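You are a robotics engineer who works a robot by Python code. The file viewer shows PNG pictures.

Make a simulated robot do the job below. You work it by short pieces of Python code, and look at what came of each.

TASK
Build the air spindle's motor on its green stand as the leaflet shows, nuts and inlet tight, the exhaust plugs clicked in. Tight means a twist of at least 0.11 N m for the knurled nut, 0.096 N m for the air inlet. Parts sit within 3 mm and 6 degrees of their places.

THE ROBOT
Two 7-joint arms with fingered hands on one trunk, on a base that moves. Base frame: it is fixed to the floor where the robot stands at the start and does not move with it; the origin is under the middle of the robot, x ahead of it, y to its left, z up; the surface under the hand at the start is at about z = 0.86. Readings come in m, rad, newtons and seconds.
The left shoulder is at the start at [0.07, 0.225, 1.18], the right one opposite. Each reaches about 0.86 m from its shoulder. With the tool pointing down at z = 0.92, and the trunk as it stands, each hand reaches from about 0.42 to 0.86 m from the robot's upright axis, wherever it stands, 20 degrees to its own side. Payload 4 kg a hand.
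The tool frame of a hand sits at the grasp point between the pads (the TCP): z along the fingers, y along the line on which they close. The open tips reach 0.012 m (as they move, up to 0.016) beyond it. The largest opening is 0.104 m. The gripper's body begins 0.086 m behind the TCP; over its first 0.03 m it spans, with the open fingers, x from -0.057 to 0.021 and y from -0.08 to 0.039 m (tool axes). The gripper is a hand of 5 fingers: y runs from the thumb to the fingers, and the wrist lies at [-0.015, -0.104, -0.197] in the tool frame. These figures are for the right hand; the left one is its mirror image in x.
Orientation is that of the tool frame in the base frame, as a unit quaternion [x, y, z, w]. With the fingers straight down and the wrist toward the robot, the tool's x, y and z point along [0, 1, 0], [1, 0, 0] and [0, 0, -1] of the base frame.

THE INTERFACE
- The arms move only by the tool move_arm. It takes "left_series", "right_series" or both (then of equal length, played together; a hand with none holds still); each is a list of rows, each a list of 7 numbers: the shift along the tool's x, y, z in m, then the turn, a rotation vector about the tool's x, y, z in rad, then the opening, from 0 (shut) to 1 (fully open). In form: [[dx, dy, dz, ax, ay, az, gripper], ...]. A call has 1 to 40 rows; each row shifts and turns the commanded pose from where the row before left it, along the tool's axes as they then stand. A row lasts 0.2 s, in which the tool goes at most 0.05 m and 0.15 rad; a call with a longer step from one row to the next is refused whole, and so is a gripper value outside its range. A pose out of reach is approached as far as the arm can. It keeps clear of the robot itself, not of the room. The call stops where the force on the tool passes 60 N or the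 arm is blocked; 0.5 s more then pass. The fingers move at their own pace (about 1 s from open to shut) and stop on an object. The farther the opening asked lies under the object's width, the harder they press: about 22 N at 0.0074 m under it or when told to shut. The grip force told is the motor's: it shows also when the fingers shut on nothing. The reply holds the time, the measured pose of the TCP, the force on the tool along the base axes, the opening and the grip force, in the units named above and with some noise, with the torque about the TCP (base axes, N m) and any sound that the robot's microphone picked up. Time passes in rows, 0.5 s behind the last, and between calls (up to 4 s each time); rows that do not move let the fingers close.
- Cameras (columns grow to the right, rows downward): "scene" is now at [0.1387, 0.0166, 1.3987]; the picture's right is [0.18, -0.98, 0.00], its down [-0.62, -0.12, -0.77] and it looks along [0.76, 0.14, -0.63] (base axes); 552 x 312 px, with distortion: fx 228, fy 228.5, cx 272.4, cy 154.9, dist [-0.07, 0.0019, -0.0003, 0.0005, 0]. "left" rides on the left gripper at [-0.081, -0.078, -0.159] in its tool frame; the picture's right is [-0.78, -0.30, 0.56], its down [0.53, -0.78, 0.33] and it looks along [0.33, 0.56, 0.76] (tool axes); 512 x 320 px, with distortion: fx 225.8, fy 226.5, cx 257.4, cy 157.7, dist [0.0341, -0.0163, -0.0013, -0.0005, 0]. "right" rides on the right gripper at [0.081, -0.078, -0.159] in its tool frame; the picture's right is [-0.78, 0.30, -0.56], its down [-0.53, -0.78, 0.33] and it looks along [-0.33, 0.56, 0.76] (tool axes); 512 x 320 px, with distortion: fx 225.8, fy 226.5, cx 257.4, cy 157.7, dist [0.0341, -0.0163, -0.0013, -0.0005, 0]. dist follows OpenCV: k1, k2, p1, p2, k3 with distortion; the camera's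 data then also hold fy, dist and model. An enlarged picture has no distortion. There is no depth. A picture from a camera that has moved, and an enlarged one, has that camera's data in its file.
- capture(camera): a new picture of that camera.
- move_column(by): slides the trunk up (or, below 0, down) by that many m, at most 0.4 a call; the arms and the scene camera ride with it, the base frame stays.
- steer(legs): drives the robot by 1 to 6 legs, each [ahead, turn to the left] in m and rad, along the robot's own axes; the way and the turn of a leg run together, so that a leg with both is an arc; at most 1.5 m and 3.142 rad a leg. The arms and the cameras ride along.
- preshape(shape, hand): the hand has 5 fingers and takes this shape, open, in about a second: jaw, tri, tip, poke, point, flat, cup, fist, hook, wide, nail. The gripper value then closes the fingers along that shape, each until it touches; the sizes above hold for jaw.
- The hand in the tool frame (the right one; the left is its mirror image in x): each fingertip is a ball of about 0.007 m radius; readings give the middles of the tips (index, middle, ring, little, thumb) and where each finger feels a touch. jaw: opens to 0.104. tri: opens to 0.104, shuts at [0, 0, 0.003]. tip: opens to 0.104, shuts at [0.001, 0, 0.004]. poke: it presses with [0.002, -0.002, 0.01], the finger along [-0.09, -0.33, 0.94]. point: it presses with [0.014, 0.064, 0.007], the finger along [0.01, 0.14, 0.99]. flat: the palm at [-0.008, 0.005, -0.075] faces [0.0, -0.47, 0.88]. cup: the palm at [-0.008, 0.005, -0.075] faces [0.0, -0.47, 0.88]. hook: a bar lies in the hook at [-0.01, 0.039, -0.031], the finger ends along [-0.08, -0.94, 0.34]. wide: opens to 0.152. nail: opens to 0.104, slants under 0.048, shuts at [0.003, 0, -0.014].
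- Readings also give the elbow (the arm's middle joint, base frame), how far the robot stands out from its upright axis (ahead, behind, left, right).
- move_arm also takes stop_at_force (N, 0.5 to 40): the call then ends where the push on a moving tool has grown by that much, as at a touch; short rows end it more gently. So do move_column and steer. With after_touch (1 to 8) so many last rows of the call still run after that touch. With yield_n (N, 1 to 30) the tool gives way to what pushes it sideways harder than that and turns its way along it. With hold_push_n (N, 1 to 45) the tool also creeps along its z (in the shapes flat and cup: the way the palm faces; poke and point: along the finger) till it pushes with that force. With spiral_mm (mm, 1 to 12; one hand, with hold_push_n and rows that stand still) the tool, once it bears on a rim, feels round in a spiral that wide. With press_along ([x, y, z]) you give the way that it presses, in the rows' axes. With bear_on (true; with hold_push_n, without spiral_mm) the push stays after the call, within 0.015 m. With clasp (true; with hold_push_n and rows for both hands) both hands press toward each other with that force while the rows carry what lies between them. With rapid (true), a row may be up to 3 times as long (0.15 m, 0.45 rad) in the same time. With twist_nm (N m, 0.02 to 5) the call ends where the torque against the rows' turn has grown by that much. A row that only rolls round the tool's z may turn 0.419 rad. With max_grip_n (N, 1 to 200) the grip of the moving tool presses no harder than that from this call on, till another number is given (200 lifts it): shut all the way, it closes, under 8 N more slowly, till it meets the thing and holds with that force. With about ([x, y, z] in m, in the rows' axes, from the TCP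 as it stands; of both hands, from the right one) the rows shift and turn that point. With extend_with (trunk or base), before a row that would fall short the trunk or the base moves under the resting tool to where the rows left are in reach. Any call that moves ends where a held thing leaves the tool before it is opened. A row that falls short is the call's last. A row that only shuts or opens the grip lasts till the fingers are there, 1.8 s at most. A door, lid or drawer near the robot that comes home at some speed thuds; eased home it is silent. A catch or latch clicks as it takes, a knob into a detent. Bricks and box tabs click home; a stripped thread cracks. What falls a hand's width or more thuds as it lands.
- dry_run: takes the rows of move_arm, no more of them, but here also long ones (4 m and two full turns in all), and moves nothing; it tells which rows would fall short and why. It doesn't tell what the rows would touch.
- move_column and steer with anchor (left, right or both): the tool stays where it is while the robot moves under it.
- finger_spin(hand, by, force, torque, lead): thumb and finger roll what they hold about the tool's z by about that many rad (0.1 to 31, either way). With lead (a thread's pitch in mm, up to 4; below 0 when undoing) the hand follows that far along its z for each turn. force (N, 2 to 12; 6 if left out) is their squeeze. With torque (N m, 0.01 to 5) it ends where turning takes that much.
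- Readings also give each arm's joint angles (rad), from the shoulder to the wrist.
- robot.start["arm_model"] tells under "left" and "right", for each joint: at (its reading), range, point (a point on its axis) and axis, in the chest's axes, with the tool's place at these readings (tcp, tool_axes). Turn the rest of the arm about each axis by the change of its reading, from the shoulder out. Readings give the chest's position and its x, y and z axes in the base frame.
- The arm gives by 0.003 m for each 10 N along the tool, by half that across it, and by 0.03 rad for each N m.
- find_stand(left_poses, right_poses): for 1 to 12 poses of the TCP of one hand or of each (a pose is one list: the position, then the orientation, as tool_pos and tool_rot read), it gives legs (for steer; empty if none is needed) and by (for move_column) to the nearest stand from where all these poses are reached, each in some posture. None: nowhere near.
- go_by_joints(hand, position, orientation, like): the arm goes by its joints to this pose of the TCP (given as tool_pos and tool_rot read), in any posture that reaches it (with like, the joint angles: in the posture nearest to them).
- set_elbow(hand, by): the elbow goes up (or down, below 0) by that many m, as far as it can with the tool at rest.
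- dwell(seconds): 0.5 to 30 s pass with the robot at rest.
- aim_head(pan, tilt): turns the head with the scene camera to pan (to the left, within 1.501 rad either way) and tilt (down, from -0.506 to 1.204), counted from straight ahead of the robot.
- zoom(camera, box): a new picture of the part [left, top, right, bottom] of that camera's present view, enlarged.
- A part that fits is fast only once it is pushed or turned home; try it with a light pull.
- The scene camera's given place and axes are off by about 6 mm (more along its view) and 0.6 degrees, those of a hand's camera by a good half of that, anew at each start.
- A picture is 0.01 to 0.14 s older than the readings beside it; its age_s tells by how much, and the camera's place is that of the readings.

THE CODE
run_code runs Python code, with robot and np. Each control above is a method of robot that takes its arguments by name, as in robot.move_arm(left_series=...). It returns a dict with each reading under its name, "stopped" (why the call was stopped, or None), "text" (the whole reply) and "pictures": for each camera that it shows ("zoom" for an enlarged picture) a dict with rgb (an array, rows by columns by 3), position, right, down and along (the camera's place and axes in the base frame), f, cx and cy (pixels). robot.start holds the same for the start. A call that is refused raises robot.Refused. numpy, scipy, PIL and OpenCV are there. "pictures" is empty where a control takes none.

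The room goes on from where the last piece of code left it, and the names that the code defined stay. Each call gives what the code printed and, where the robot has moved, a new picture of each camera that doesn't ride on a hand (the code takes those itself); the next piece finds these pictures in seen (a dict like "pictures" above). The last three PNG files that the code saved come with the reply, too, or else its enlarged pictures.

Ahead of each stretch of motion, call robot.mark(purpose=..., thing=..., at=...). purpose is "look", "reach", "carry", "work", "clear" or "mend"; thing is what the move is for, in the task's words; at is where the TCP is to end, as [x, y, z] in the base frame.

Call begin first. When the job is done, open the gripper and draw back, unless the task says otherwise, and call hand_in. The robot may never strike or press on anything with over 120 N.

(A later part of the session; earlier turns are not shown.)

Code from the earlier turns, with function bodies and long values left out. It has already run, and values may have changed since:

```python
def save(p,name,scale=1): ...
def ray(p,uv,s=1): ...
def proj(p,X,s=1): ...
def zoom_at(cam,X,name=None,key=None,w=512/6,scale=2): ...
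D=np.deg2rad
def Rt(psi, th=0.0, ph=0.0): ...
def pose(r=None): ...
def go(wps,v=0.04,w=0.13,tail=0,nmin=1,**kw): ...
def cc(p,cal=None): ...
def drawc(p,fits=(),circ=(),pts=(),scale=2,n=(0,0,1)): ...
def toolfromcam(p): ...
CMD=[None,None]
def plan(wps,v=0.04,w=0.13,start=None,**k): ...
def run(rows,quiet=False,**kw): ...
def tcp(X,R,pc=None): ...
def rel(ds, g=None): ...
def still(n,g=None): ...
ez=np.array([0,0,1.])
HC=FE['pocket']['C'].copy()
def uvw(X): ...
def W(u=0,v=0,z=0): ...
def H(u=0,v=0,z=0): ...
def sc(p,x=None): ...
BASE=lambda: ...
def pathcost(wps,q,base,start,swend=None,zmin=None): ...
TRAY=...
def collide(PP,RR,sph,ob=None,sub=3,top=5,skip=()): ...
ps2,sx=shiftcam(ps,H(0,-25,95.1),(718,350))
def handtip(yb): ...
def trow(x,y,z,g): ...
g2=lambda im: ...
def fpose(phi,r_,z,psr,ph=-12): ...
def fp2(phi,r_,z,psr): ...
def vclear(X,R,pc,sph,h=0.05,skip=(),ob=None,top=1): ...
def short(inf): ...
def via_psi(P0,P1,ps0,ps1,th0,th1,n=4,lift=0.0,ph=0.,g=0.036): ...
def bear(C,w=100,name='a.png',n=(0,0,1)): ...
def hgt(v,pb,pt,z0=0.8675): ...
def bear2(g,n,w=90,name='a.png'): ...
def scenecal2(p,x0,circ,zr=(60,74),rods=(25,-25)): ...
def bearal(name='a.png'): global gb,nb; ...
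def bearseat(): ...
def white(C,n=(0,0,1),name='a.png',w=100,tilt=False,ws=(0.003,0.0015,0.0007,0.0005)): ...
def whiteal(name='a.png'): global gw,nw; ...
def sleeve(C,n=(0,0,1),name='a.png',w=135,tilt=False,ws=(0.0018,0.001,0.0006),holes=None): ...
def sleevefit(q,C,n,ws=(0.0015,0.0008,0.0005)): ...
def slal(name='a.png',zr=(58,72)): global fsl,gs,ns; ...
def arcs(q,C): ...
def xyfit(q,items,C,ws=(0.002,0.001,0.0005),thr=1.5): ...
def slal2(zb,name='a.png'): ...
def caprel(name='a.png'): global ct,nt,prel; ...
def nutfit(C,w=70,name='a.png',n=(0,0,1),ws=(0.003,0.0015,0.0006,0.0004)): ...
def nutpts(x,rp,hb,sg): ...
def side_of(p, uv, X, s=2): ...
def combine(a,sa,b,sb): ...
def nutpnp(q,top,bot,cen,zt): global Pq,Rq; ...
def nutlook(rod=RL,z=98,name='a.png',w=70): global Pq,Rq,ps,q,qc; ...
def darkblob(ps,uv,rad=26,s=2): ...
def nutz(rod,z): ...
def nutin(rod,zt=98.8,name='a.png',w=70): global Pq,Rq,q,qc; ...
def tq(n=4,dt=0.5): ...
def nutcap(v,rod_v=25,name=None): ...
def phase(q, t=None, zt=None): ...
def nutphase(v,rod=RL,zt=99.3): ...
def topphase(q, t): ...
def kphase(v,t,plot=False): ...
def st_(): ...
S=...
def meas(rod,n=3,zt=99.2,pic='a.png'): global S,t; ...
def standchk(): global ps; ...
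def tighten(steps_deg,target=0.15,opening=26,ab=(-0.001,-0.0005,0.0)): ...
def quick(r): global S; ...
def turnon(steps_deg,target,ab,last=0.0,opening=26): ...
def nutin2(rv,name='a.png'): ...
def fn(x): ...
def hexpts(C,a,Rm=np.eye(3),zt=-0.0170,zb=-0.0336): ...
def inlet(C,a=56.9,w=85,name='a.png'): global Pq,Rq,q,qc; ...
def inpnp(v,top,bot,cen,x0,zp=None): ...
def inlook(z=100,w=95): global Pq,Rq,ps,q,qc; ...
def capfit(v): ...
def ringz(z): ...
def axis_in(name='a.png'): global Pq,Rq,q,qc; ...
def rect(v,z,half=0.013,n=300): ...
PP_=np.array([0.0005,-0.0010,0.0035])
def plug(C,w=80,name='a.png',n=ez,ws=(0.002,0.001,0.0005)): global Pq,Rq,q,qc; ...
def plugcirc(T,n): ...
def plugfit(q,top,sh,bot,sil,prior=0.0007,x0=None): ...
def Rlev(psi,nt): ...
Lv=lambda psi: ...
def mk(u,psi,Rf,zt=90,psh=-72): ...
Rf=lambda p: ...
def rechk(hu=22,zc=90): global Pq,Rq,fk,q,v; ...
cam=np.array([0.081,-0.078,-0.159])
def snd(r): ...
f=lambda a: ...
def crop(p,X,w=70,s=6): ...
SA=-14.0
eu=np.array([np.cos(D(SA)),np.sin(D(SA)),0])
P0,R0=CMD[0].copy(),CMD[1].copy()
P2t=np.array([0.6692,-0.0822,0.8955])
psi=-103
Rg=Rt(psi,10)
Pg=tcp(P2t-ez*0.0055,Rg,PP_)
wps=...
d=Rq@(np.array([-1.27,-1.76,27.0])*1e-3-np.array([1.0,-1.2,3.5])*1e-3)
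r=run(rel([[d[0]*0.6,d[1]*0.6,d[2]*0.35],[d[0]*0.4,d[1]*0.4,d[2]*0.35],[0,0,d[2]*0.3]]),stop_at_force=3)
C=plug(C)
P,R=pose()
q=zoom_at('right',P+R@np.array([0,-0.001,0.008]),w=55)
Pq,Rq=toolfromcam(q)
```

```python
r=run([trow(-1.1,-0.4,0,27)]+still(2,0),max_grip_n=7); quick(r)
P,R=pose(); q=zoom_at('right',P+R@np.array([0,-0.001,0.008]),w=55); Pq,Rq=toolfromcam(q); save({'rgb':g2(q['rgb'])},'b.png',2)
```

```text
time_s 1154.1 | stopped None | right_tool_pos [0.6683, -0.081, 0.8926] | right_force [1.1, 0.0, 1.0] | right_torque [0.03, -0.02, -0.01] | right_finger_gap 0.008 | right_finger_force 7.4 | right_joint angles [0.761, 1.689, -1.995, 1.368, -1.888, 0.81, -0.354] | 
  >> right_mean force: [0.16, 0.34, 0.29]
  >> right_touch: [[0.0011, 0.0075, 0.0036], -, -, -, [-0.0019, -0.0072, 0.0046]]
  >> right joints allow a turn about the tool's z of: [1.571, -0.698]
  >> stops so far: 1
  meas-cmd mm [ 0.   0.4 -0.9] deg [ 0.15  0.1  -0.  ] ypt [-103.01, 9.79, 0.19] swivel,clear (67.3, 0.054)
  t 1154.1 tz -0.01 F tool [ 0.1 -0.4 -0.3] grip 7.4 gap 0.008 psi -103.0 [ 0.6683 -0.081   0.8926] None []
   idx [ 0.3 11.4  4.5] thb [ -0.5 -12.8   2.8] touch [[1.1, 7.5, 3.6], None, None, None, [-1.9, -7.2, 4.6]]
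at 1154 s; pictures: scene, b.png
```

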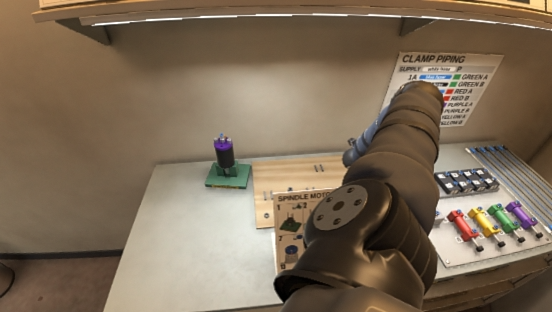

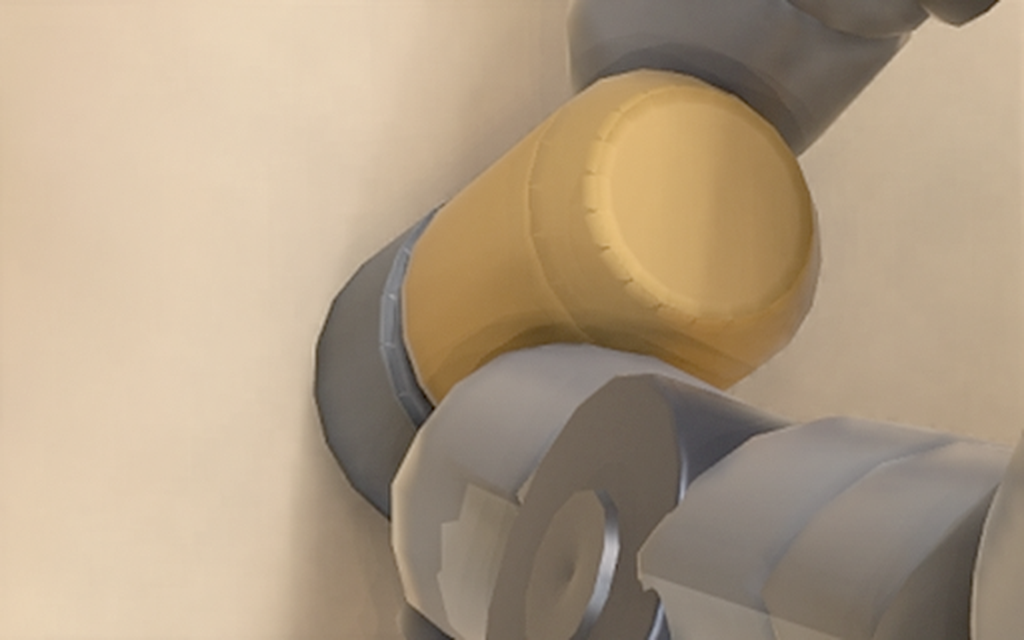

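```python
Tt2,nt2=plugfit(q,[(584,178),(586,212),(600,252),(622,285),(655,311),(695,325),(735,322),(780,295),(808,245),(808,195),(775,130),(730,95),(680,85),(645,90),(615,110),(595,140)],
 [(645,69),(595,80),(560,106),(538,142),(528,185),(532,235),(550,285),(818,230),(815,290),(785,345)],[(415,242),(402,290),(405,345),(428,400)],[(450,202),(500,157),(545,119),(770,358),(745,378),(727,391)])
TRAY['p2']=(0.6692,-0.0815,0.0085,0.878)
nt=nt2; Tt=Tt2; TIP=Tt-nt*0.0255; print(Rlev(-80,nt)[1],TIP*1e3)
P0,R0=CMD[0].copy(),CMD[1].copy()
def mk2(psi,Rf,zt,psh=-68):
    Rg=Rf(psi)
    return [(P0+[0,0.0005,0.016],R0,0),(P0+[0.006,0.03,0.07],Rt(-98,10),0),(np.array([0.745,0.20,1.06]),Rt(-76,9),0),(tcp(H(-32,-45,116),Rf(psh),TIP),Rf(psh),0),(tcp(H(-25,-2,110),Rf((psh+psi)/2),TIP),Rf((psh+psi)/2),0),(tcp(H(-22,0,zt),Rg,TIP),Rg,0)]
for th,ph in((10,0),(8,-2),(8,0),(6,-2),(6,0)):
    for psi in(-88,-80,-74):
        wps=mk2(psi,lambda p:Rt(p,th,ph),78); c,inf=pathcost(wps,np.array(S['right_joint angles']),BASE(),(P0,R0)); rows,PP,RR=plan(wps)
        print(th,ph,psi,round(c,1),short(inf),[(a,float(b)) for a,b,_,_ in collide(PP,RR,handtip(15),top=3,skip=('housing','p2'))])
```

```text
top in tool [ 2.68 -0.22 -4.76] axis in tool [ 0.141  0.101 -0.985] grip [ 1.5  -1.06  3.5 ] rt 5.71 rms 1.72 world tilt [-2.9 -5.4]
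[ 8.0787 -5.8538] [-0.9011 -2.7904 20.3592]
10 0 -88 13.2 {'n': 19.0, 'mg': 0.05, 'elb': -0.006, 'clr': 0.06, 'err': 0.0, 'wall': 0.081, 'sw': -14.0, 'q': array([ 1.23,  0.77, -1.18,  0.88, -2.39,  1.94, -0.69])} [('nutR', 2.0), ('rodR', 8.5), ('hex', 8.8)]
10 0 -80 10.2 {'n': 18.0, 'mg': 0.08, 'elb': -0.006, 'clr': 0.06, 'err': 0.0, 'wall': 0.092, 'sw': -12.0, 'q': array([ 1.21,  0.83, -1.19,  1.01, -2.4 ,  1.9 , -0.76])} [('nutR', -0.4), ('rodR', 6.1), ('hex', 6.8)]
10 0 -74 9.1 {'n': 18.0, 'mg': 0.09, 'elb': -0.006, 'clr': 0.06, 'err': 0.0, 'wall': 0.101, 'sw': -11.0, 'q': array([ 1.19,  0.87, -1.2 ,  1.09, -2.4 ,  1.86, -0.81])} [('nutR', -1.9), ('rodR', 4.7), ('hex', 5.1)]
8 -2 -88 16.0 {'n': 19.0, 'mg': 0.03, 'elb': -0.006, 'clr': 0.06, 'err': 0.0, 'wall': 0.074, 'sw': -14.0, 'q': array([ 1.25,  0.72, -1.19,  0.79, -2.41,  1.95, -0.74])} [('nutR', 2.1), ('hex', 8.1), ('rodR', 8.6)]
8 -2 -80 13.6 {'n': 18.0, 'mg': 0.05, 'elb': -0.005, 'clr': 0.06, 'err': 0.0, 'wall': 0.087, 'sw': -12.0, 'q': array([ 1.23,  0.79, -1.2 ,  0.93, -2.41,  1.92, -0.8 ])} [('nutR', -0.1), ('hex', 6.2), ('rodR', 6.5)]
8 -2 -74 12.6 {'n': 18.0, 'mg': 0.06, 'elb': -0.005, 'clr': 0.06, 'err': 0.0, 'wall': 0.097, 'sw': -11.0, 'q': array([ 1.21,  0.83, -1.21,  1.02, -2.42,  1.89, -0.85])} [('nutR', -1.3), ('hex', 4.5), ('rodR', 5.4)]
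8 0 -88 13.9 {'n': 19.0, 'mg': 0.05, 'elb': -0.006, 'clr': 0.06, 'err': 0.0, 'wall': 0.074, 'sw': -14.0, 'q': array([ 1.24,  0.75, -1.18,  0.83, -2.38,  1.94, -0.73])} [('nutR', 1.4), ('rodR', 7.8), ('hex', 8.3)]
8 0 -80 11.3 {'n': 18.0, 'mg': 0.07, 'elb': -0.006, 'clr': 0.06, 'err': 0.0, 'wall': 0.086, 'sw': -12.0, 'q': array([ 1.22,  0.81, -1.19,  0.96, -2.39,  1.9 , -0.8 ])} [('nutR', -1.0), ('rodR', 5.6), ('hex', 6.3)]
8 0 -74 10.3 {'n': 18.0, 'mg': 0.08, 'elb': -0.006, 'clr': 0.06, 'err': 0.0, 'wall': 0.095, 'sw': -11.0, 'q': array([ 1.21,  0.85, -1.2 ,  1.04, -2.39,  1.87, -0.85])} [('nutR', -2.3), ('rodR', 4.4), ('hex', 4.6)]
6 -2 -88 16.5 {'n': 19.0, 'mg': 0.03, 'elb': -0.006, 'clr': 0.06, 'err': 0.0, 'wall': 0.068, 'sw': -14.0, 'q': array([ 1.27,  0.7 , -1.19,  0.72, -2.4 ,  1.95, -0.79])} [('nutR', 1.4), ('hex', 7.6), ('rodR', 7.9)]
6 -2 -80 14.7 {'n': 18.0, 'mg': 0.04, 'elb': -0.005, 'clr': 0.06, 'err': 0.0, 'wall': 0.081, 'sw': -13.0, 'q': array([ 1.24,  0.77, -1.2 ,  0.87, -2.41,  1.92, -0.85])} [('nutR', -0.6), ('hex', 5.6), ('rodR', 6.1)]
6 -2 -74 14.1 {'n': 18.0, 'mg': 0.05, 'elb': -0.005, 'clr': 0.06, 'err': 0.0, 'wall': 0.091, 'sw': -11.0, 'q': array([ 1.23,  0.81, -1.21,  0.97, -2.41,  1.89, -0.9 ])} [('nutR', -1.7), ('hex', 3.9), ('rodR', 5.0)]
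6 0 -88 14.5 {'n': 19.0, 'mg': 0.04, 'elb': -0.006, 'clr': 0.06, 'err': 0.0, 'wall': 0.068, 'sw': -14.0, 'q': array([ 1.26,  0.73, -1.18,  0.77, -2.38,  1.94, -0.78])} [('nutR', 0.7), ('rodR', 7.2), ('hex', 7.8)]
6 0 -80 12.5 {'n': 18.0, 'mg': 0.06, 'elb': -0.005, 'clr': 0.06, 'err': 0.0, 'wall': 0.08, 'sw': -13.0, 'q': array([ 1.23,  0.79, -1.19,  0.9 , -2.38,  1.91, -0.84])} [('nutR', -1.5), ('rodR', 5.1), ('hex', 5.8)]
6 0 -74 11.7 {'n': 18.0, 'mg': 0.07, 'elb': -0.005, 'clr': 0.06, 'err': 0.0, 'wall': 0.089, 'sw': -11.0, 'q': array([ 1.22,  0.83, -1.2 ,  0.99, -2.38,  1.87, -0.9 ])} [('nutR', -2.7), ('rodR', 4.0), ('hex', 4.1)]
at 1154 s; pictures: b.png
```

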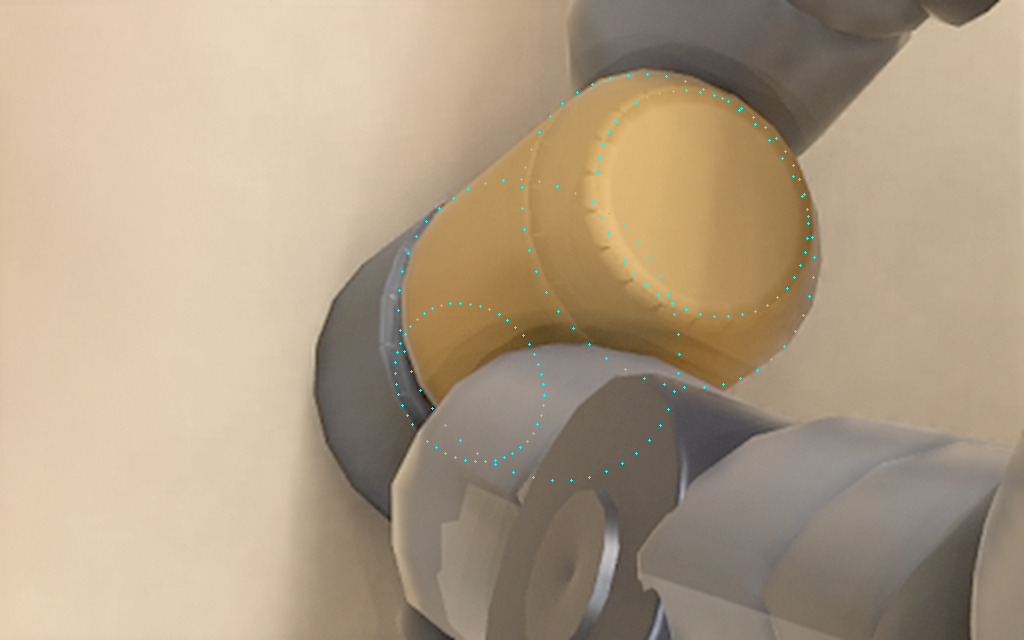

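```python
Rf=lambda p:Rt(p,8,-2.5)
wps=mk2(-81,Rf,93); wps[-1]=(tcp(H(-22.8,0.6,93),Rf(-81),TIP),Rf(-81),0)
c,inf=pathcost(wps,np.array(S['right_joint angles']),BASE(),(P0,R0)); rows,PP,RR=plan(wps[1:],start=(wps[0][0],R0)); 
sphp=np.vstack([handtip(13.3),[[*(Tt-nt*0.005),0.0075],[*(Tt-nt*0.012),0.0075],[*(Tt-nt*0.021),0.004]]]); print(short(inf),collide(PP,RR,sphp,top=4))
robot.mark(purpose='carry',thing='exhaust plug',at=[float(x) for x in tcp(H(-22,0,78),Rf(-81),TIP)])
rows=rel([[0,0,0.006],[0,0.0005,0.010]])+rows
r=run(rows+[[0,0,0,0,0,0,0]]); quick(r); snd(r)
P,R=pose(); print('tip uvw',(uvw(P+R@TIP-HC)*1e3).round(1))
q=zoom_at('right',P+R@np.array([0,-0.001,0.012]),w=55); Pq,Rq=toolfromcam(q); save({'rgb':g2(q['rgb'])},'a.png',2)
v=zoom_at('right',H(-8,0,83),w=110); fk=capfit(v); save({'rgb':g2(drawc(v,[fk]))},'b.png')
ps=sc(zoom_at('scene',H(-20,0,100),w=92),sx); save({'rgb':g2(ps['rgb'])},'c.png',2)
```

```text
{'n': 18.0, 'mg': 0.04, 'elb': -0.005, 'clr': 0.06, 'err': 0.0, 'wall': 0.086, 'sw': -13.0, 'q': array([ 1.25,  0.78, -1.2 ,  0.92, -2.42,  1.96, -0.81])} [('hex', np.float64(6.3), 17, [1.0, -1.0, 7.0]), ('ring', np.float64(8.3), 17, [2.0, -1.0, 0.0]), ('nutR', np.float64(9.8), 17, [1.0, 13.0, 4.0]), ('housing', np.float64(10.5), 17, [-0.0, -2.0, 16.0])]
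time_s 1158.5 | stopped None | right_tool_pos [0.8266, 0.4483, 1.0788] | right_force [-0.2, -0.6, -0.1] | right_torque [0.02, 0.0, -0.02] | right_finger_gap 0.0077 | right_finger_force 6.9 | right_joint angles [1.318, 0.782, -1.344, 0.911, -2.307, 1.922, -0.771] | 
  >> right_touch: [[0.0012, 0.0069, 0.0045], -, -, -, [0.0001, -0.007, 0.0041]]
  >> right joints allow a turn about the tool's z of: [0.524, -2.269]
  >> stops so far: 1
  meas-cmd mm [-0.3  0.3  1.4] deg [ 0.13  0.38 -0.2 ] ypt [-81.53, 7.64, -2.29] swivel,clear (-6.8, 0.115)
  t 1158.5 tz -0.02 F tool [-0.3  0.6  0.1] grip 6.9 gap 0.0077 psi -81.5 [0.8266 0.4483 1.0788] None []
   idx [ 0.3 11.4  4.5] thb [ -0.5 -12.8   2.8] touch [[1.2, 6.9, 4.5], None, None, None, [0.1, -7.0, 4.1]]
[] []
tip uvw [-23.3   0.8  94.4]
cap [ 0.41  0.66 82.65] -13.6 [6, 35, 46, 5, 20]
at 1158 s; pictures: scene, a.png, b.png, c.png
```

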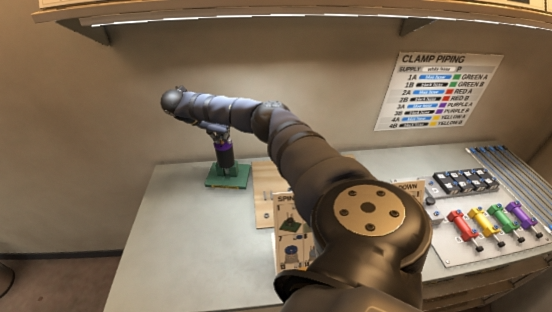

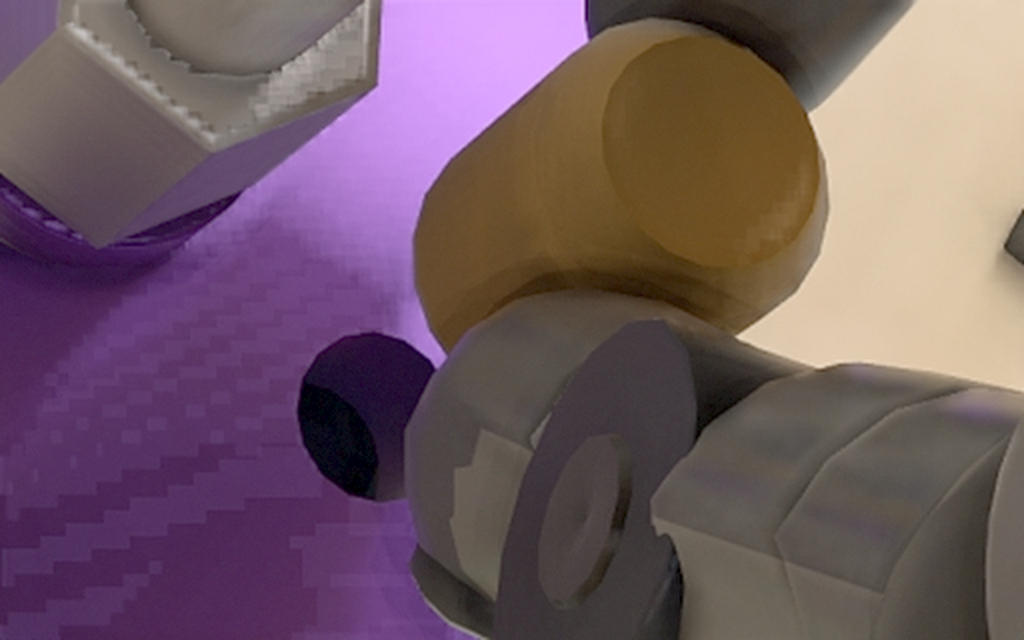

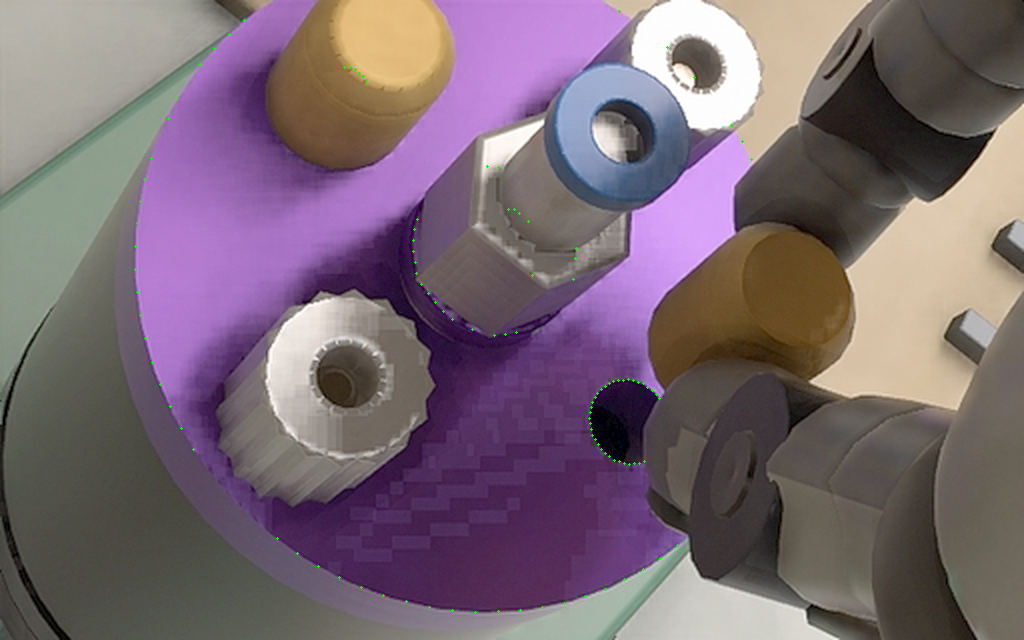

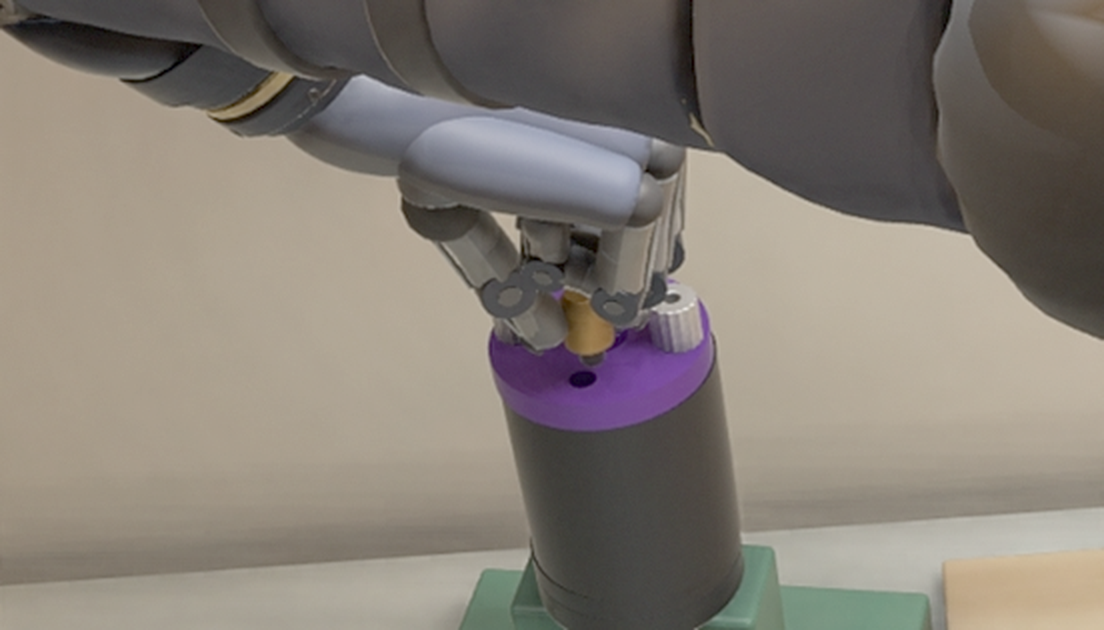

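```python
Tt2,nt2=plugfit(q,[(602,125),(608,170),(630,215),(670,252),(715,267),(765,258),(803,225),(819,178),(810,115),(775,68),(725,38),(685,37),(645,52),(615,83)],
 [(660,18),(612,27),(580,52),(829,195),(822,245),(797,290)],[(450,160),(425,195),(412,240),(418,295),(443,350)],[(470,144),(520,102),(560,68),(785,301),(760,319),(738,335)])
hole=fk['geo'][1][0]; tip=Pq+Rq@(Tt2-nt2*0.0248); print('hole',(uvw(hole-HC)*1e3).round(2),'tip-hole',(uvw(tip-hole)*1e3).round(2),'axis uv',np.rad2deg(uvw(Rq@nt2)[:2]).round(1),'ray',(uvw(hole-cc(q)['position'])/(hole-cc(q)['position'])[2]).round(2))
ps=sc(zoom_at('scene',H(-22,0,97),w=20),sx); save({'rgb':g2(ps['rgb'])},'a.png',2); print(ps['rgb'].shape,(uvw(hole-ps['position'])/np.linalg.norm(hole-ps['position'])).round(3))
```

```text
top in tool [ 3.02  0.03 -4.68] axis in tool [ 0.142  0.106 -0.984] grip [ 1.85 -0.85  3.5 ] rt 5.46 rms 1.46 world tilt [ 1.1 -3.6]
hole [-21.59   0.52  82.65] tip-hole [ 0.34 -1.17 12.12] axis uv [ 1.9 -3.2] ray [0.11 0.5  1.  ]
(315, 552, 3) [ 0.742  0.275 -0.612]
at 1158 s; pictures: b.png, a.png
```

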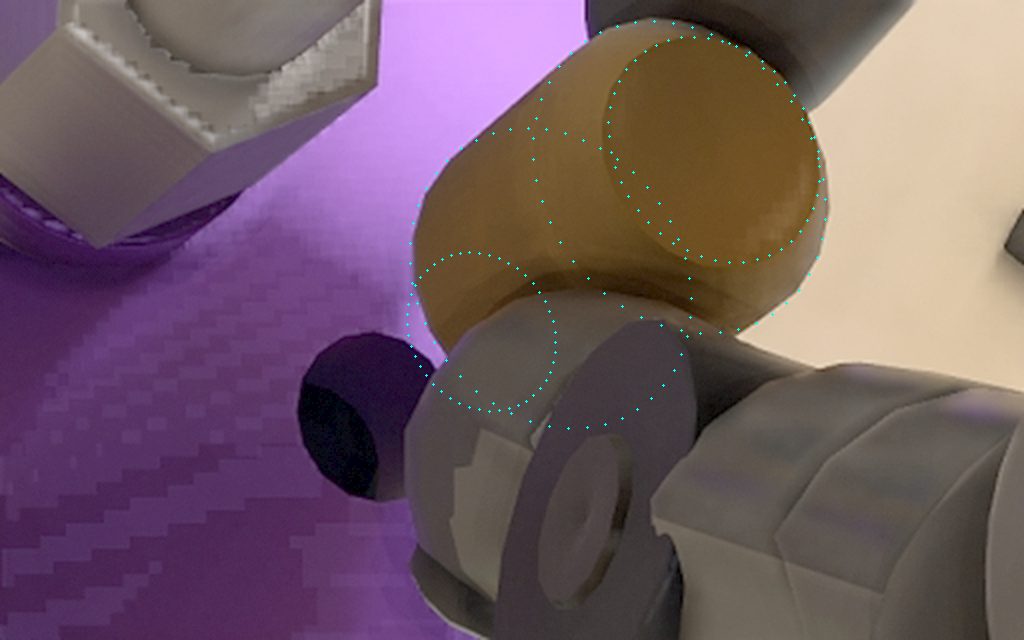

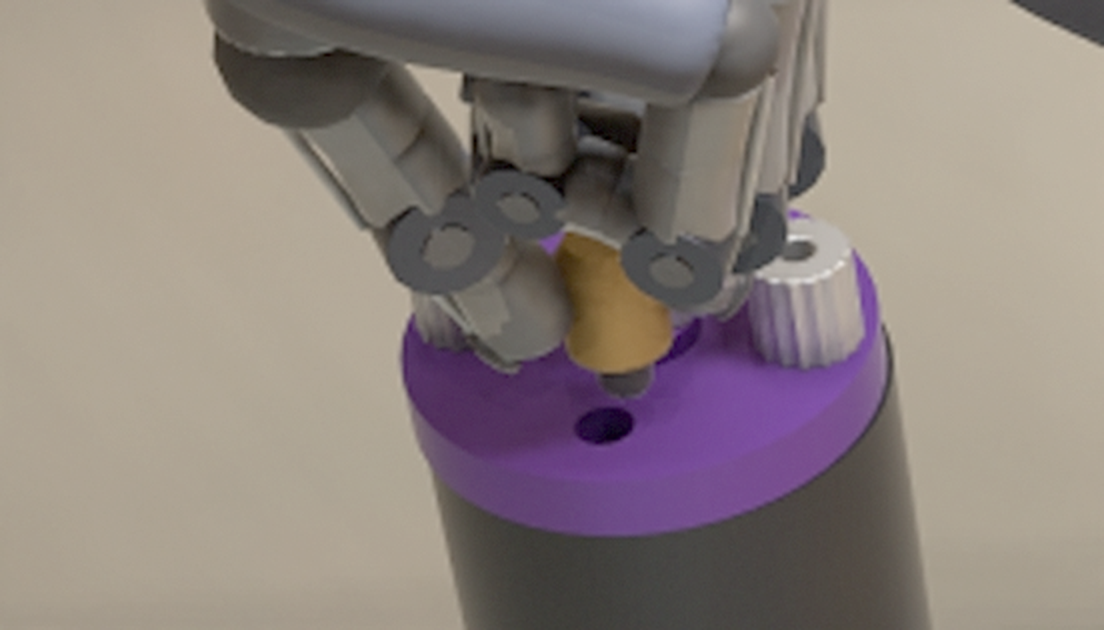

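```python
def tri2(o1,d1,o2,d2):
    t=np.linalg.lstsq(np.c_[d1,-d2],o2-o1,rcond=None)[0]; a,b=o1+d1*t[0],o2+d2*t[1]; return (a+b)/2,np.linalg.norm(a-b)
oh,dh=ray(ps,(604,425),2); cam_=cc(q)['position']
# shift the scene camera so that its hole ray passes through the hole as the hand camera sees it
off=hole-(oh+dh*((hole-oh)@dh)/(dh@dh)); print('scene offset',(uvw(off)*1e3).round(1))
for nm,uv,L in(('bottom',(620,343),0.0165),('tip',(626,381),0.0248),('tip',(626,381),0.0235)):
    X=Pq+Rq@(Tt2-nt2*L); o,d=ray(ps,uv,2); Y,e=tri2(cam_,X-cam_,o+off,d); print(nm,'hand',(uvw(X-hole)*1e3).round(1),'tri',(uvw(Y-hole)*1e3).round(1),'miss %.1f'%(e*1e3))
    print('   side',side_of(ps,uv,hole-off)[:2])
T=Pq+Rq@Tt2; n=Rq@nt2
im=drawc(ps,[],circ=[(c-off,r_,nn) for c,r_,nn in plugcirc(T,n)]+[(hole-off,0.00433)],scale=4); cu,cv_=[int(x) for x in proj(ps,hole-off,4)]
save({'rgb':g2(im[cv_-450:cv_+110,cu-350:cu+350])},'a.png')
```

```text
scene offset [ 0.2 -0.2  0.2]
bottom hand [ 0.6 -1.6 20.4] tri [ 0.  -4.6 15.1] miss 0.0
   side (np.float64(-4.359961447673797), np.float64(96.38651076064319))
tip hand [ 0.3 -1.2 12.1] tri [ 0.1 -4.   7.8] miss 1.0
   side (np.float64(-4.185085451748024), np.float64(89.557409112051))
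tip hand [ 0.4 -1.2 13.4] tri [-0.1 -4.3  8.2] miss 0.4
   side (np.float64(-4.185085451748024), np.float64(89.557409112051))
at 1158 s; pictures: a.png
```

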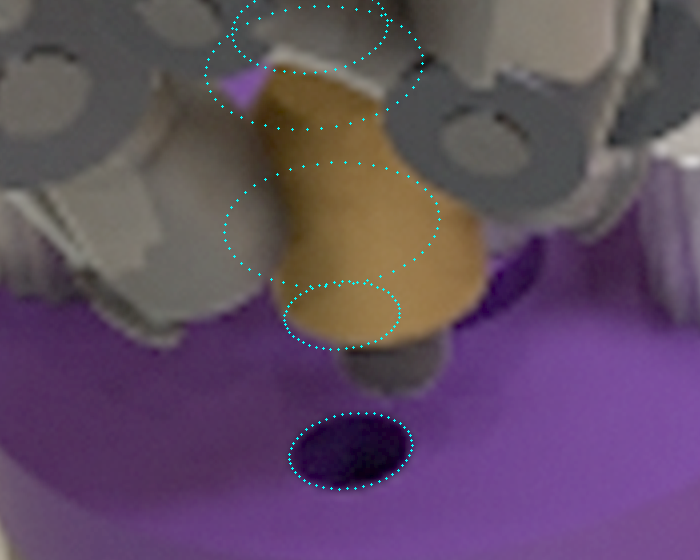

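```python
d=W(0,4.1,0)
r=run(rel([d*0.7+[0,0,-0.002],d*0.3+[0,0,-0.003]]),stop_at_force=3); quick(r)
Tt3=Tt2+(Tt2-cam)/(Tt2-cam)[2]*0.0045
def rechk2():
    global q,v,fk,Pq,Rq,ps,hole
    v=zoom_at('right',H(-8,0,83),w=110); fk=capfit(v); Pq,Rq=toolfromcam(v)
    hole=fk['geo'][1][0]; tip=Pq+Rq@(Tt3-nt2*0.024); print('tip-hole',(uvw(tip-hole)*1e3).round(2),'TCP uvh',(uvw(pose()[0]-HC)*1e3).round(1))
    q=zoom_at('right',Pq+Rq@(Tt3-nt2*0.014),w=55); Pq,Rq=toolfromcam(q); n=Rq@nt2; T=Pq+Rq@Tt3
    save({'rgb':g2(drawc(q,[],circ=[(T,0.00565,n),(T-n*0.0034,0.0076,n),(T-n*0.017,0.0075,n),(T-n*0.024,0.004,n),(hole,0.00433)]))},'a.png')
    ps=sc(zoom_at('scene',H(-22,0,97),w=20),sx); im=drawc(ps,[],circ=[(T-n*0.017-off,0.0076,n),(T-n*0.024-off,0.004,n)],scale=6); cu,cv_=[int(x) for x in proj(ps,H(-21.6,0.5,82.7),6)]
    save({'rgb':g2(im[cv_-480:cv_+140,cu-450:cu+450])},'b.png')
rechk2()
```

```text
time_s 1159.2 | stopped None | right_tool_pos [0.8267, 0.4526, 1.0728] | right_force [0.9, 0.1, -0.4] | right_torque [0.0, 0.02, 0.0] | right_finger_gap 0.0077 | right_finger_force 6.4 | right_joint angles [1.314, 0.761, -1.347, 0.881, -2.311, 1.908, -0.775] | 
  >> right_touch: [[0.0013, 0.007, 0.0047], -, -, -, [-0.0004, -0.0073, 0.0046]]
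  >> right joints allow a turn about the tool's z of: [0.524, -2.269]
  >> stops so far: 1
  meas-cmd mm [-1.1  0.5 -0.1] deg [ 0.07  0.25 -0.02] ypt [-81.42, 7.64, -2.3] swivel,clear (-6.7, 0.115)
  t 1159.2 tz 0.0 F tool [0.8 0.  0.5] grip 6.4 gap 0.0077 psi -81.4 [0.8267 0.4526 1.0728] None []
   idx [ 0.3 11.4  4.5] thb [ -0.5 -12.8   2.8] touch [[1.3, 7.0, 4.7], None, None, None, [-0.4, -7.3, 4.6]]
cap [-0.56  0.33 83.01] -13.9 [4, 12, 46, 4, 15]
tip-hole [-0.78  1.25  2.83] TCP uvh [-25.2   2.5 108.8]
at 1159 s; pictures: scene, a.png, b.png
```

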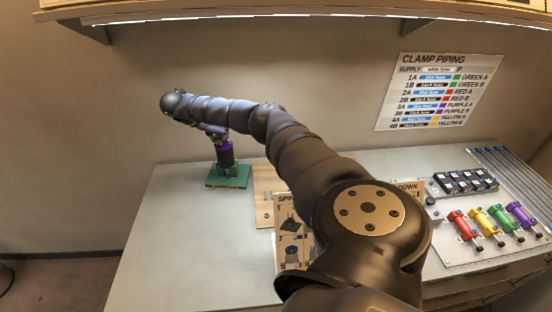

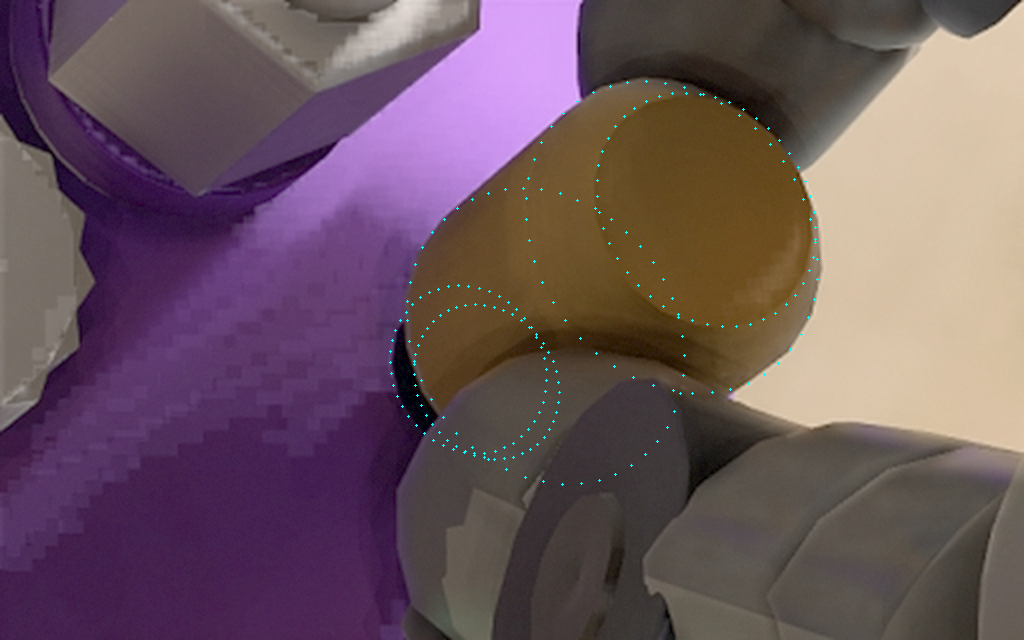

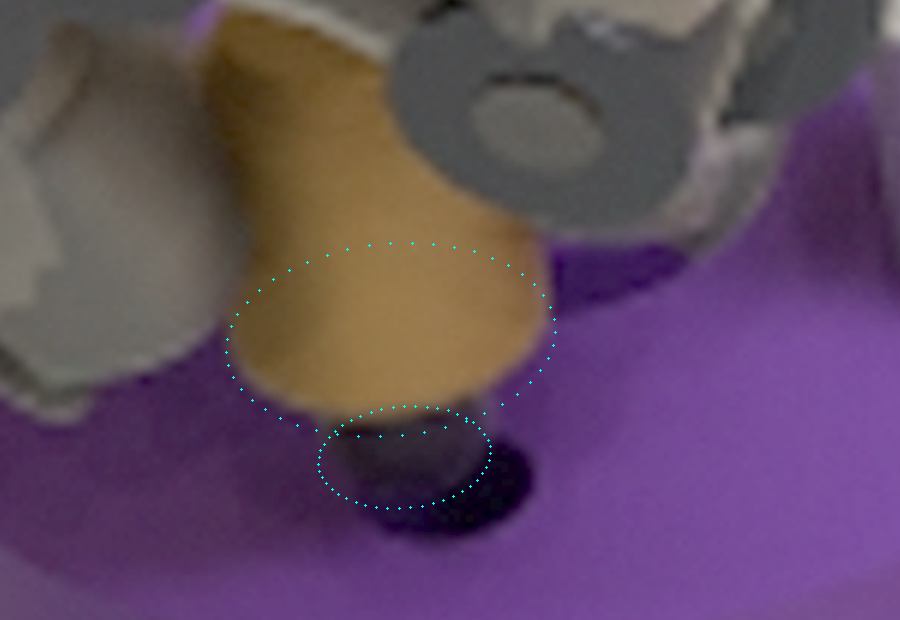

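```python
robot.mark(purpose='work',thing='exhaust plug',at=[float(x) for x in CMD[0]+W(0.7,-1.4,-7)])
r=run(rel([W(0.7,-1.4,-0.8),W(0,0,-1.5),W(0,0,-2),W(0,0,-2),W(0,0,-2)]),stop_at_force=2.5); quick(r); snd(r)
rechk2()
```

```text
time_s 1160.7 | stopped None | right_tool_pos [0.8264, 0.4515, 1.0647] | right_force [0.3, 0.6, 0.1] | right_torque [0.0, 0.0, -0.01] | right_finger_gap 0.0087 | right_finger_force 7.0 | right_joint angles [1.3, 0.764, -1.347, 0.885, -2.307, 1.895, -0.766] | 
  >> right_touch: [[0.0008, 0.0068, 0.004], -, -, -, [0.0001, -0.0083, 0.0028]]
  >> right joints allow a turn about the tool's z of: [0.524, -2.269]
  >> stops so far: 1
  meas-cmd mm [-1.7  0.9  0.1] deg [ 0.07  0.25 -0.02] ypt [-81.42, 7.64, -2.3] swivel,clear (-6.4, 0.112)
  t 1160.7 tz -0.01 F tool [ 0.4 -0.5 -0.1] grip 7.0 gap 0.0087 psi -81.4 [0.8264 0.4515 1.0647] None []
   idx [ 1.1 10.9  4.2] thb [ -0.5 -12.8   2.8] touch [[0.8, 6.8, 4.0], None, None, None, [0.1, -8.3, 2.8]]
[] []
cap [-0.62 -0.   82.86] -16.7 [7, 0, 49, 3, 10]
tip-hole [-1.16 -1.72 -4.66] TCP uvh [-25.2   1.4 100.7]
at 1161 s; pictures: scene, a.png, b.png
```

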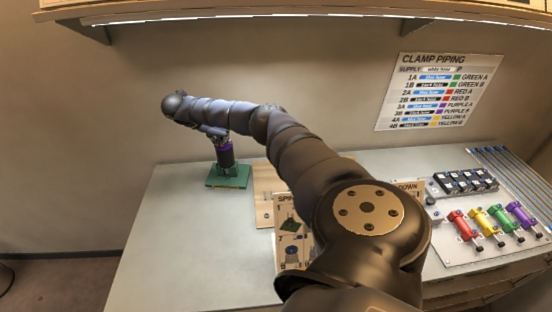

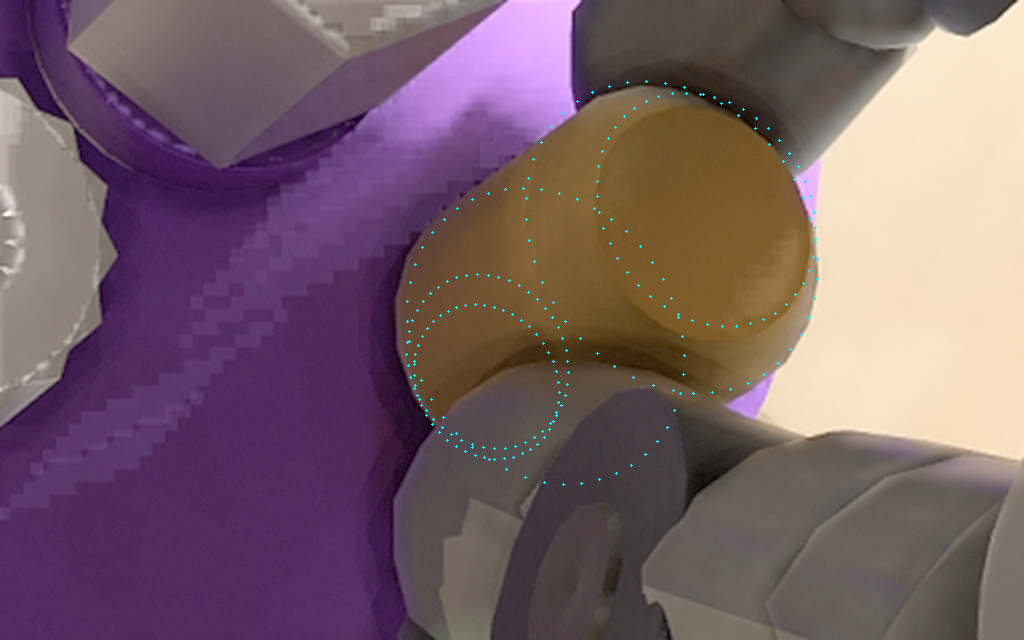

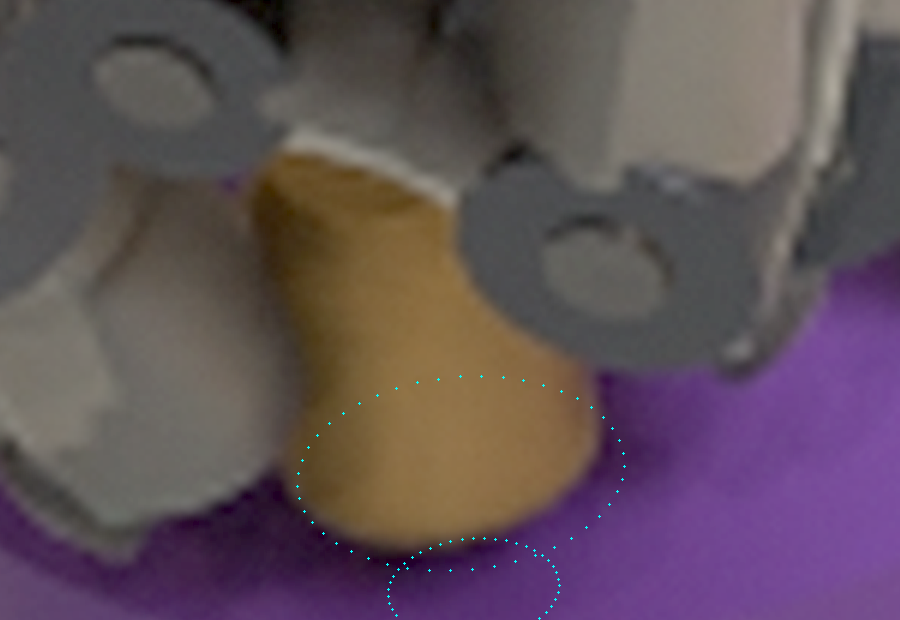

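```python
P0,R0=CMD[0].copy(),CMD[1].copy(); Pm=pose()[0]
print([(a,float(b)) for a,b,_,_ in collide(np.array([Pm,Pm+[0,0,0.017]]),np.array([R0,R0]),handtip(16.5),top=4,skip=('housing',))],[(a,float(b)) for a,b,_,_ in collide(np.array([Pm+[0,0,0.017],Pm+[0,0,0.010]]),np.array([R0,R0]),handtip(7.5),top=4,skip=('housing',))])
rows=still(1,0.018)+rel([W(0,0.3,8),W(0.3,0.2,9)],0.018)+still(1,0)
r=run(rows); quick(r); snd(r)
rechk2()
```

```text
[('hex', 6.0), ('nutR', 6.4), ('ring', 8.5), ('rodR', 13.1)] [('hex', 6.0), ('ring', 6.3), ('nutR', 15.0), ('boss', 16.7)]
time_s 1163.6 | stopped None | right_tool_pos [0.8269, 0.451, 1.0837] | right_force [-0.1, 0.5, -0.1] | right_torque [-0.01, -0.03, 0.04] | right_finger_gap 0.0001 | right_finger_force 6.5 | right_joint angles [1.33, 0.773, -1.347, 0.902, -2.307, 1.927, -0.777] | 
  >> right joints allow a turn about the tool's z of: [0.524, -2.269]
  >> stops so far: 1
  meas-cmd mm [-1.6  0.   2.1] deg [ 0.08  0.14 -0.01] ypt [-81.42, 7.75, -2.31] swivel,clear (-7.0, 0.119)
  t 1163.6 tz 0.04 F tool [-0.  -0.5  0.1] grip 6.5 gap 0.0001 psi -81.4 [0.8269 0.451  1.0837] None []
   idx [1.9 2.3 4.5] thb [-0.5 -7.2  2.8] touch []
[] []
cap [-0.39  0.44 83.87] -14.0 [7, 4, 57, 3, 15]
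tip-hole [-1.01 -0.25 12.7 ] TCP uvh [-24.6   1.  119.7]
at 1164 s; pictures: scene, a.png, b.png
```

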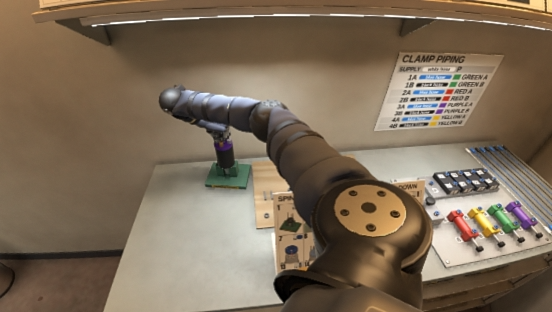

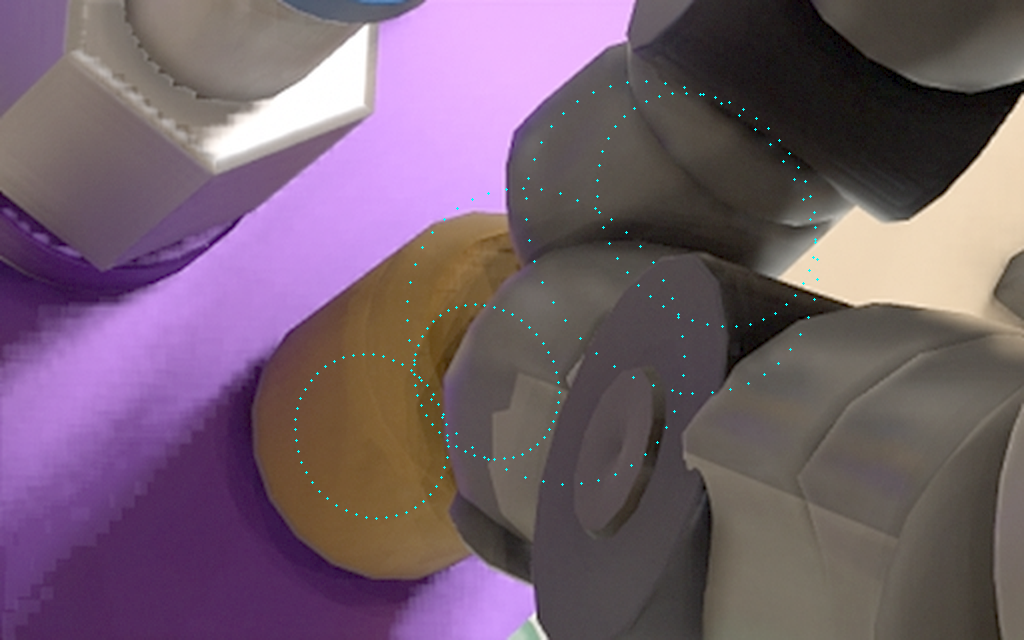

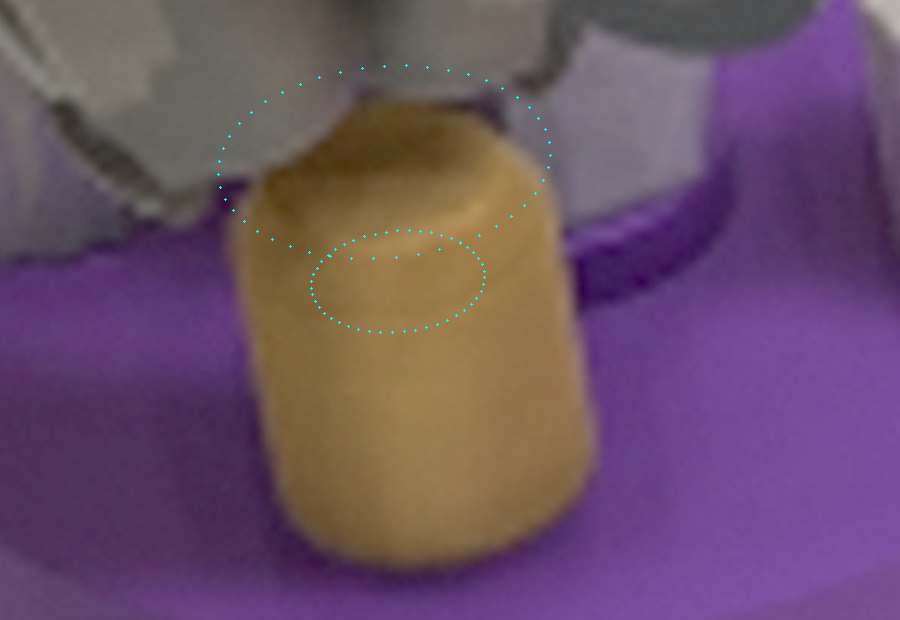

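```python
r=run(rel([W(0.3,-1.0,-2.5)]+[W(0,0,-2)]*8),stop_at_force=16); quick(r); snd(r)
rechk2()
```

```text
time_s 1165.8 | stopped stopped in row 9 (right hand): the force on the tool changed by as much as was asked; the commanded pose now lies on the row's line, as far along as the tool got | right_tool_pos [0.8275, 0.4517, 1.0766] | right_force [0.8, 2.1, 3.8] | right_torque [0.01, 0.0, -0.01] | right_finger_gap 0.0001 | right_finger_force 7.1 | right_joint angles [1.319, 0.771, -1.349, 0.897, -2.306, 1.908, -0.77] | 
  >> right joints allow a turn about the tool's z of: [0.524, -2.269]
  >> heard: snap
  >> stops so far: 1
  >> stopped in row 9 (right hand): the force on the tool changed by as much as was asked; the commanded pose now lies on the row's line, as far along as the tool got
  meas-cmd mm [-1.1  1.8 13.5] deg [ 0.34 -0.31  0.02] ypt [-81.41, 8.24, -2.12] swivel,clear (-6.7, 0.114)
  t 1165.8 tz -0.01 F tool [ 1.6 -1.8 -3.7] grip 7.1 gap 0.0001 psi -81.4 [0.8275 0.4517 1.0766] stopped in row 9 (right hand): the force on the tool changed by as much as was asked; the commanded pose now lies on the row's line, as far along as the tool got ['heard: snap']
   idx [1.5 4.2 3.9] thb [ 0.3 -6.1  2.7] touch []
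['heard: snap'] ['heard']
cap [-1.21  0.71 82.39] -15.5 [7, 6, 50, 3, 20]
tip-hole [-0.36  0.21  6.89] TCP uvh [-24.2   1.8 112.6]
at 1166 s; pictures: scene, a.png, b.png
```

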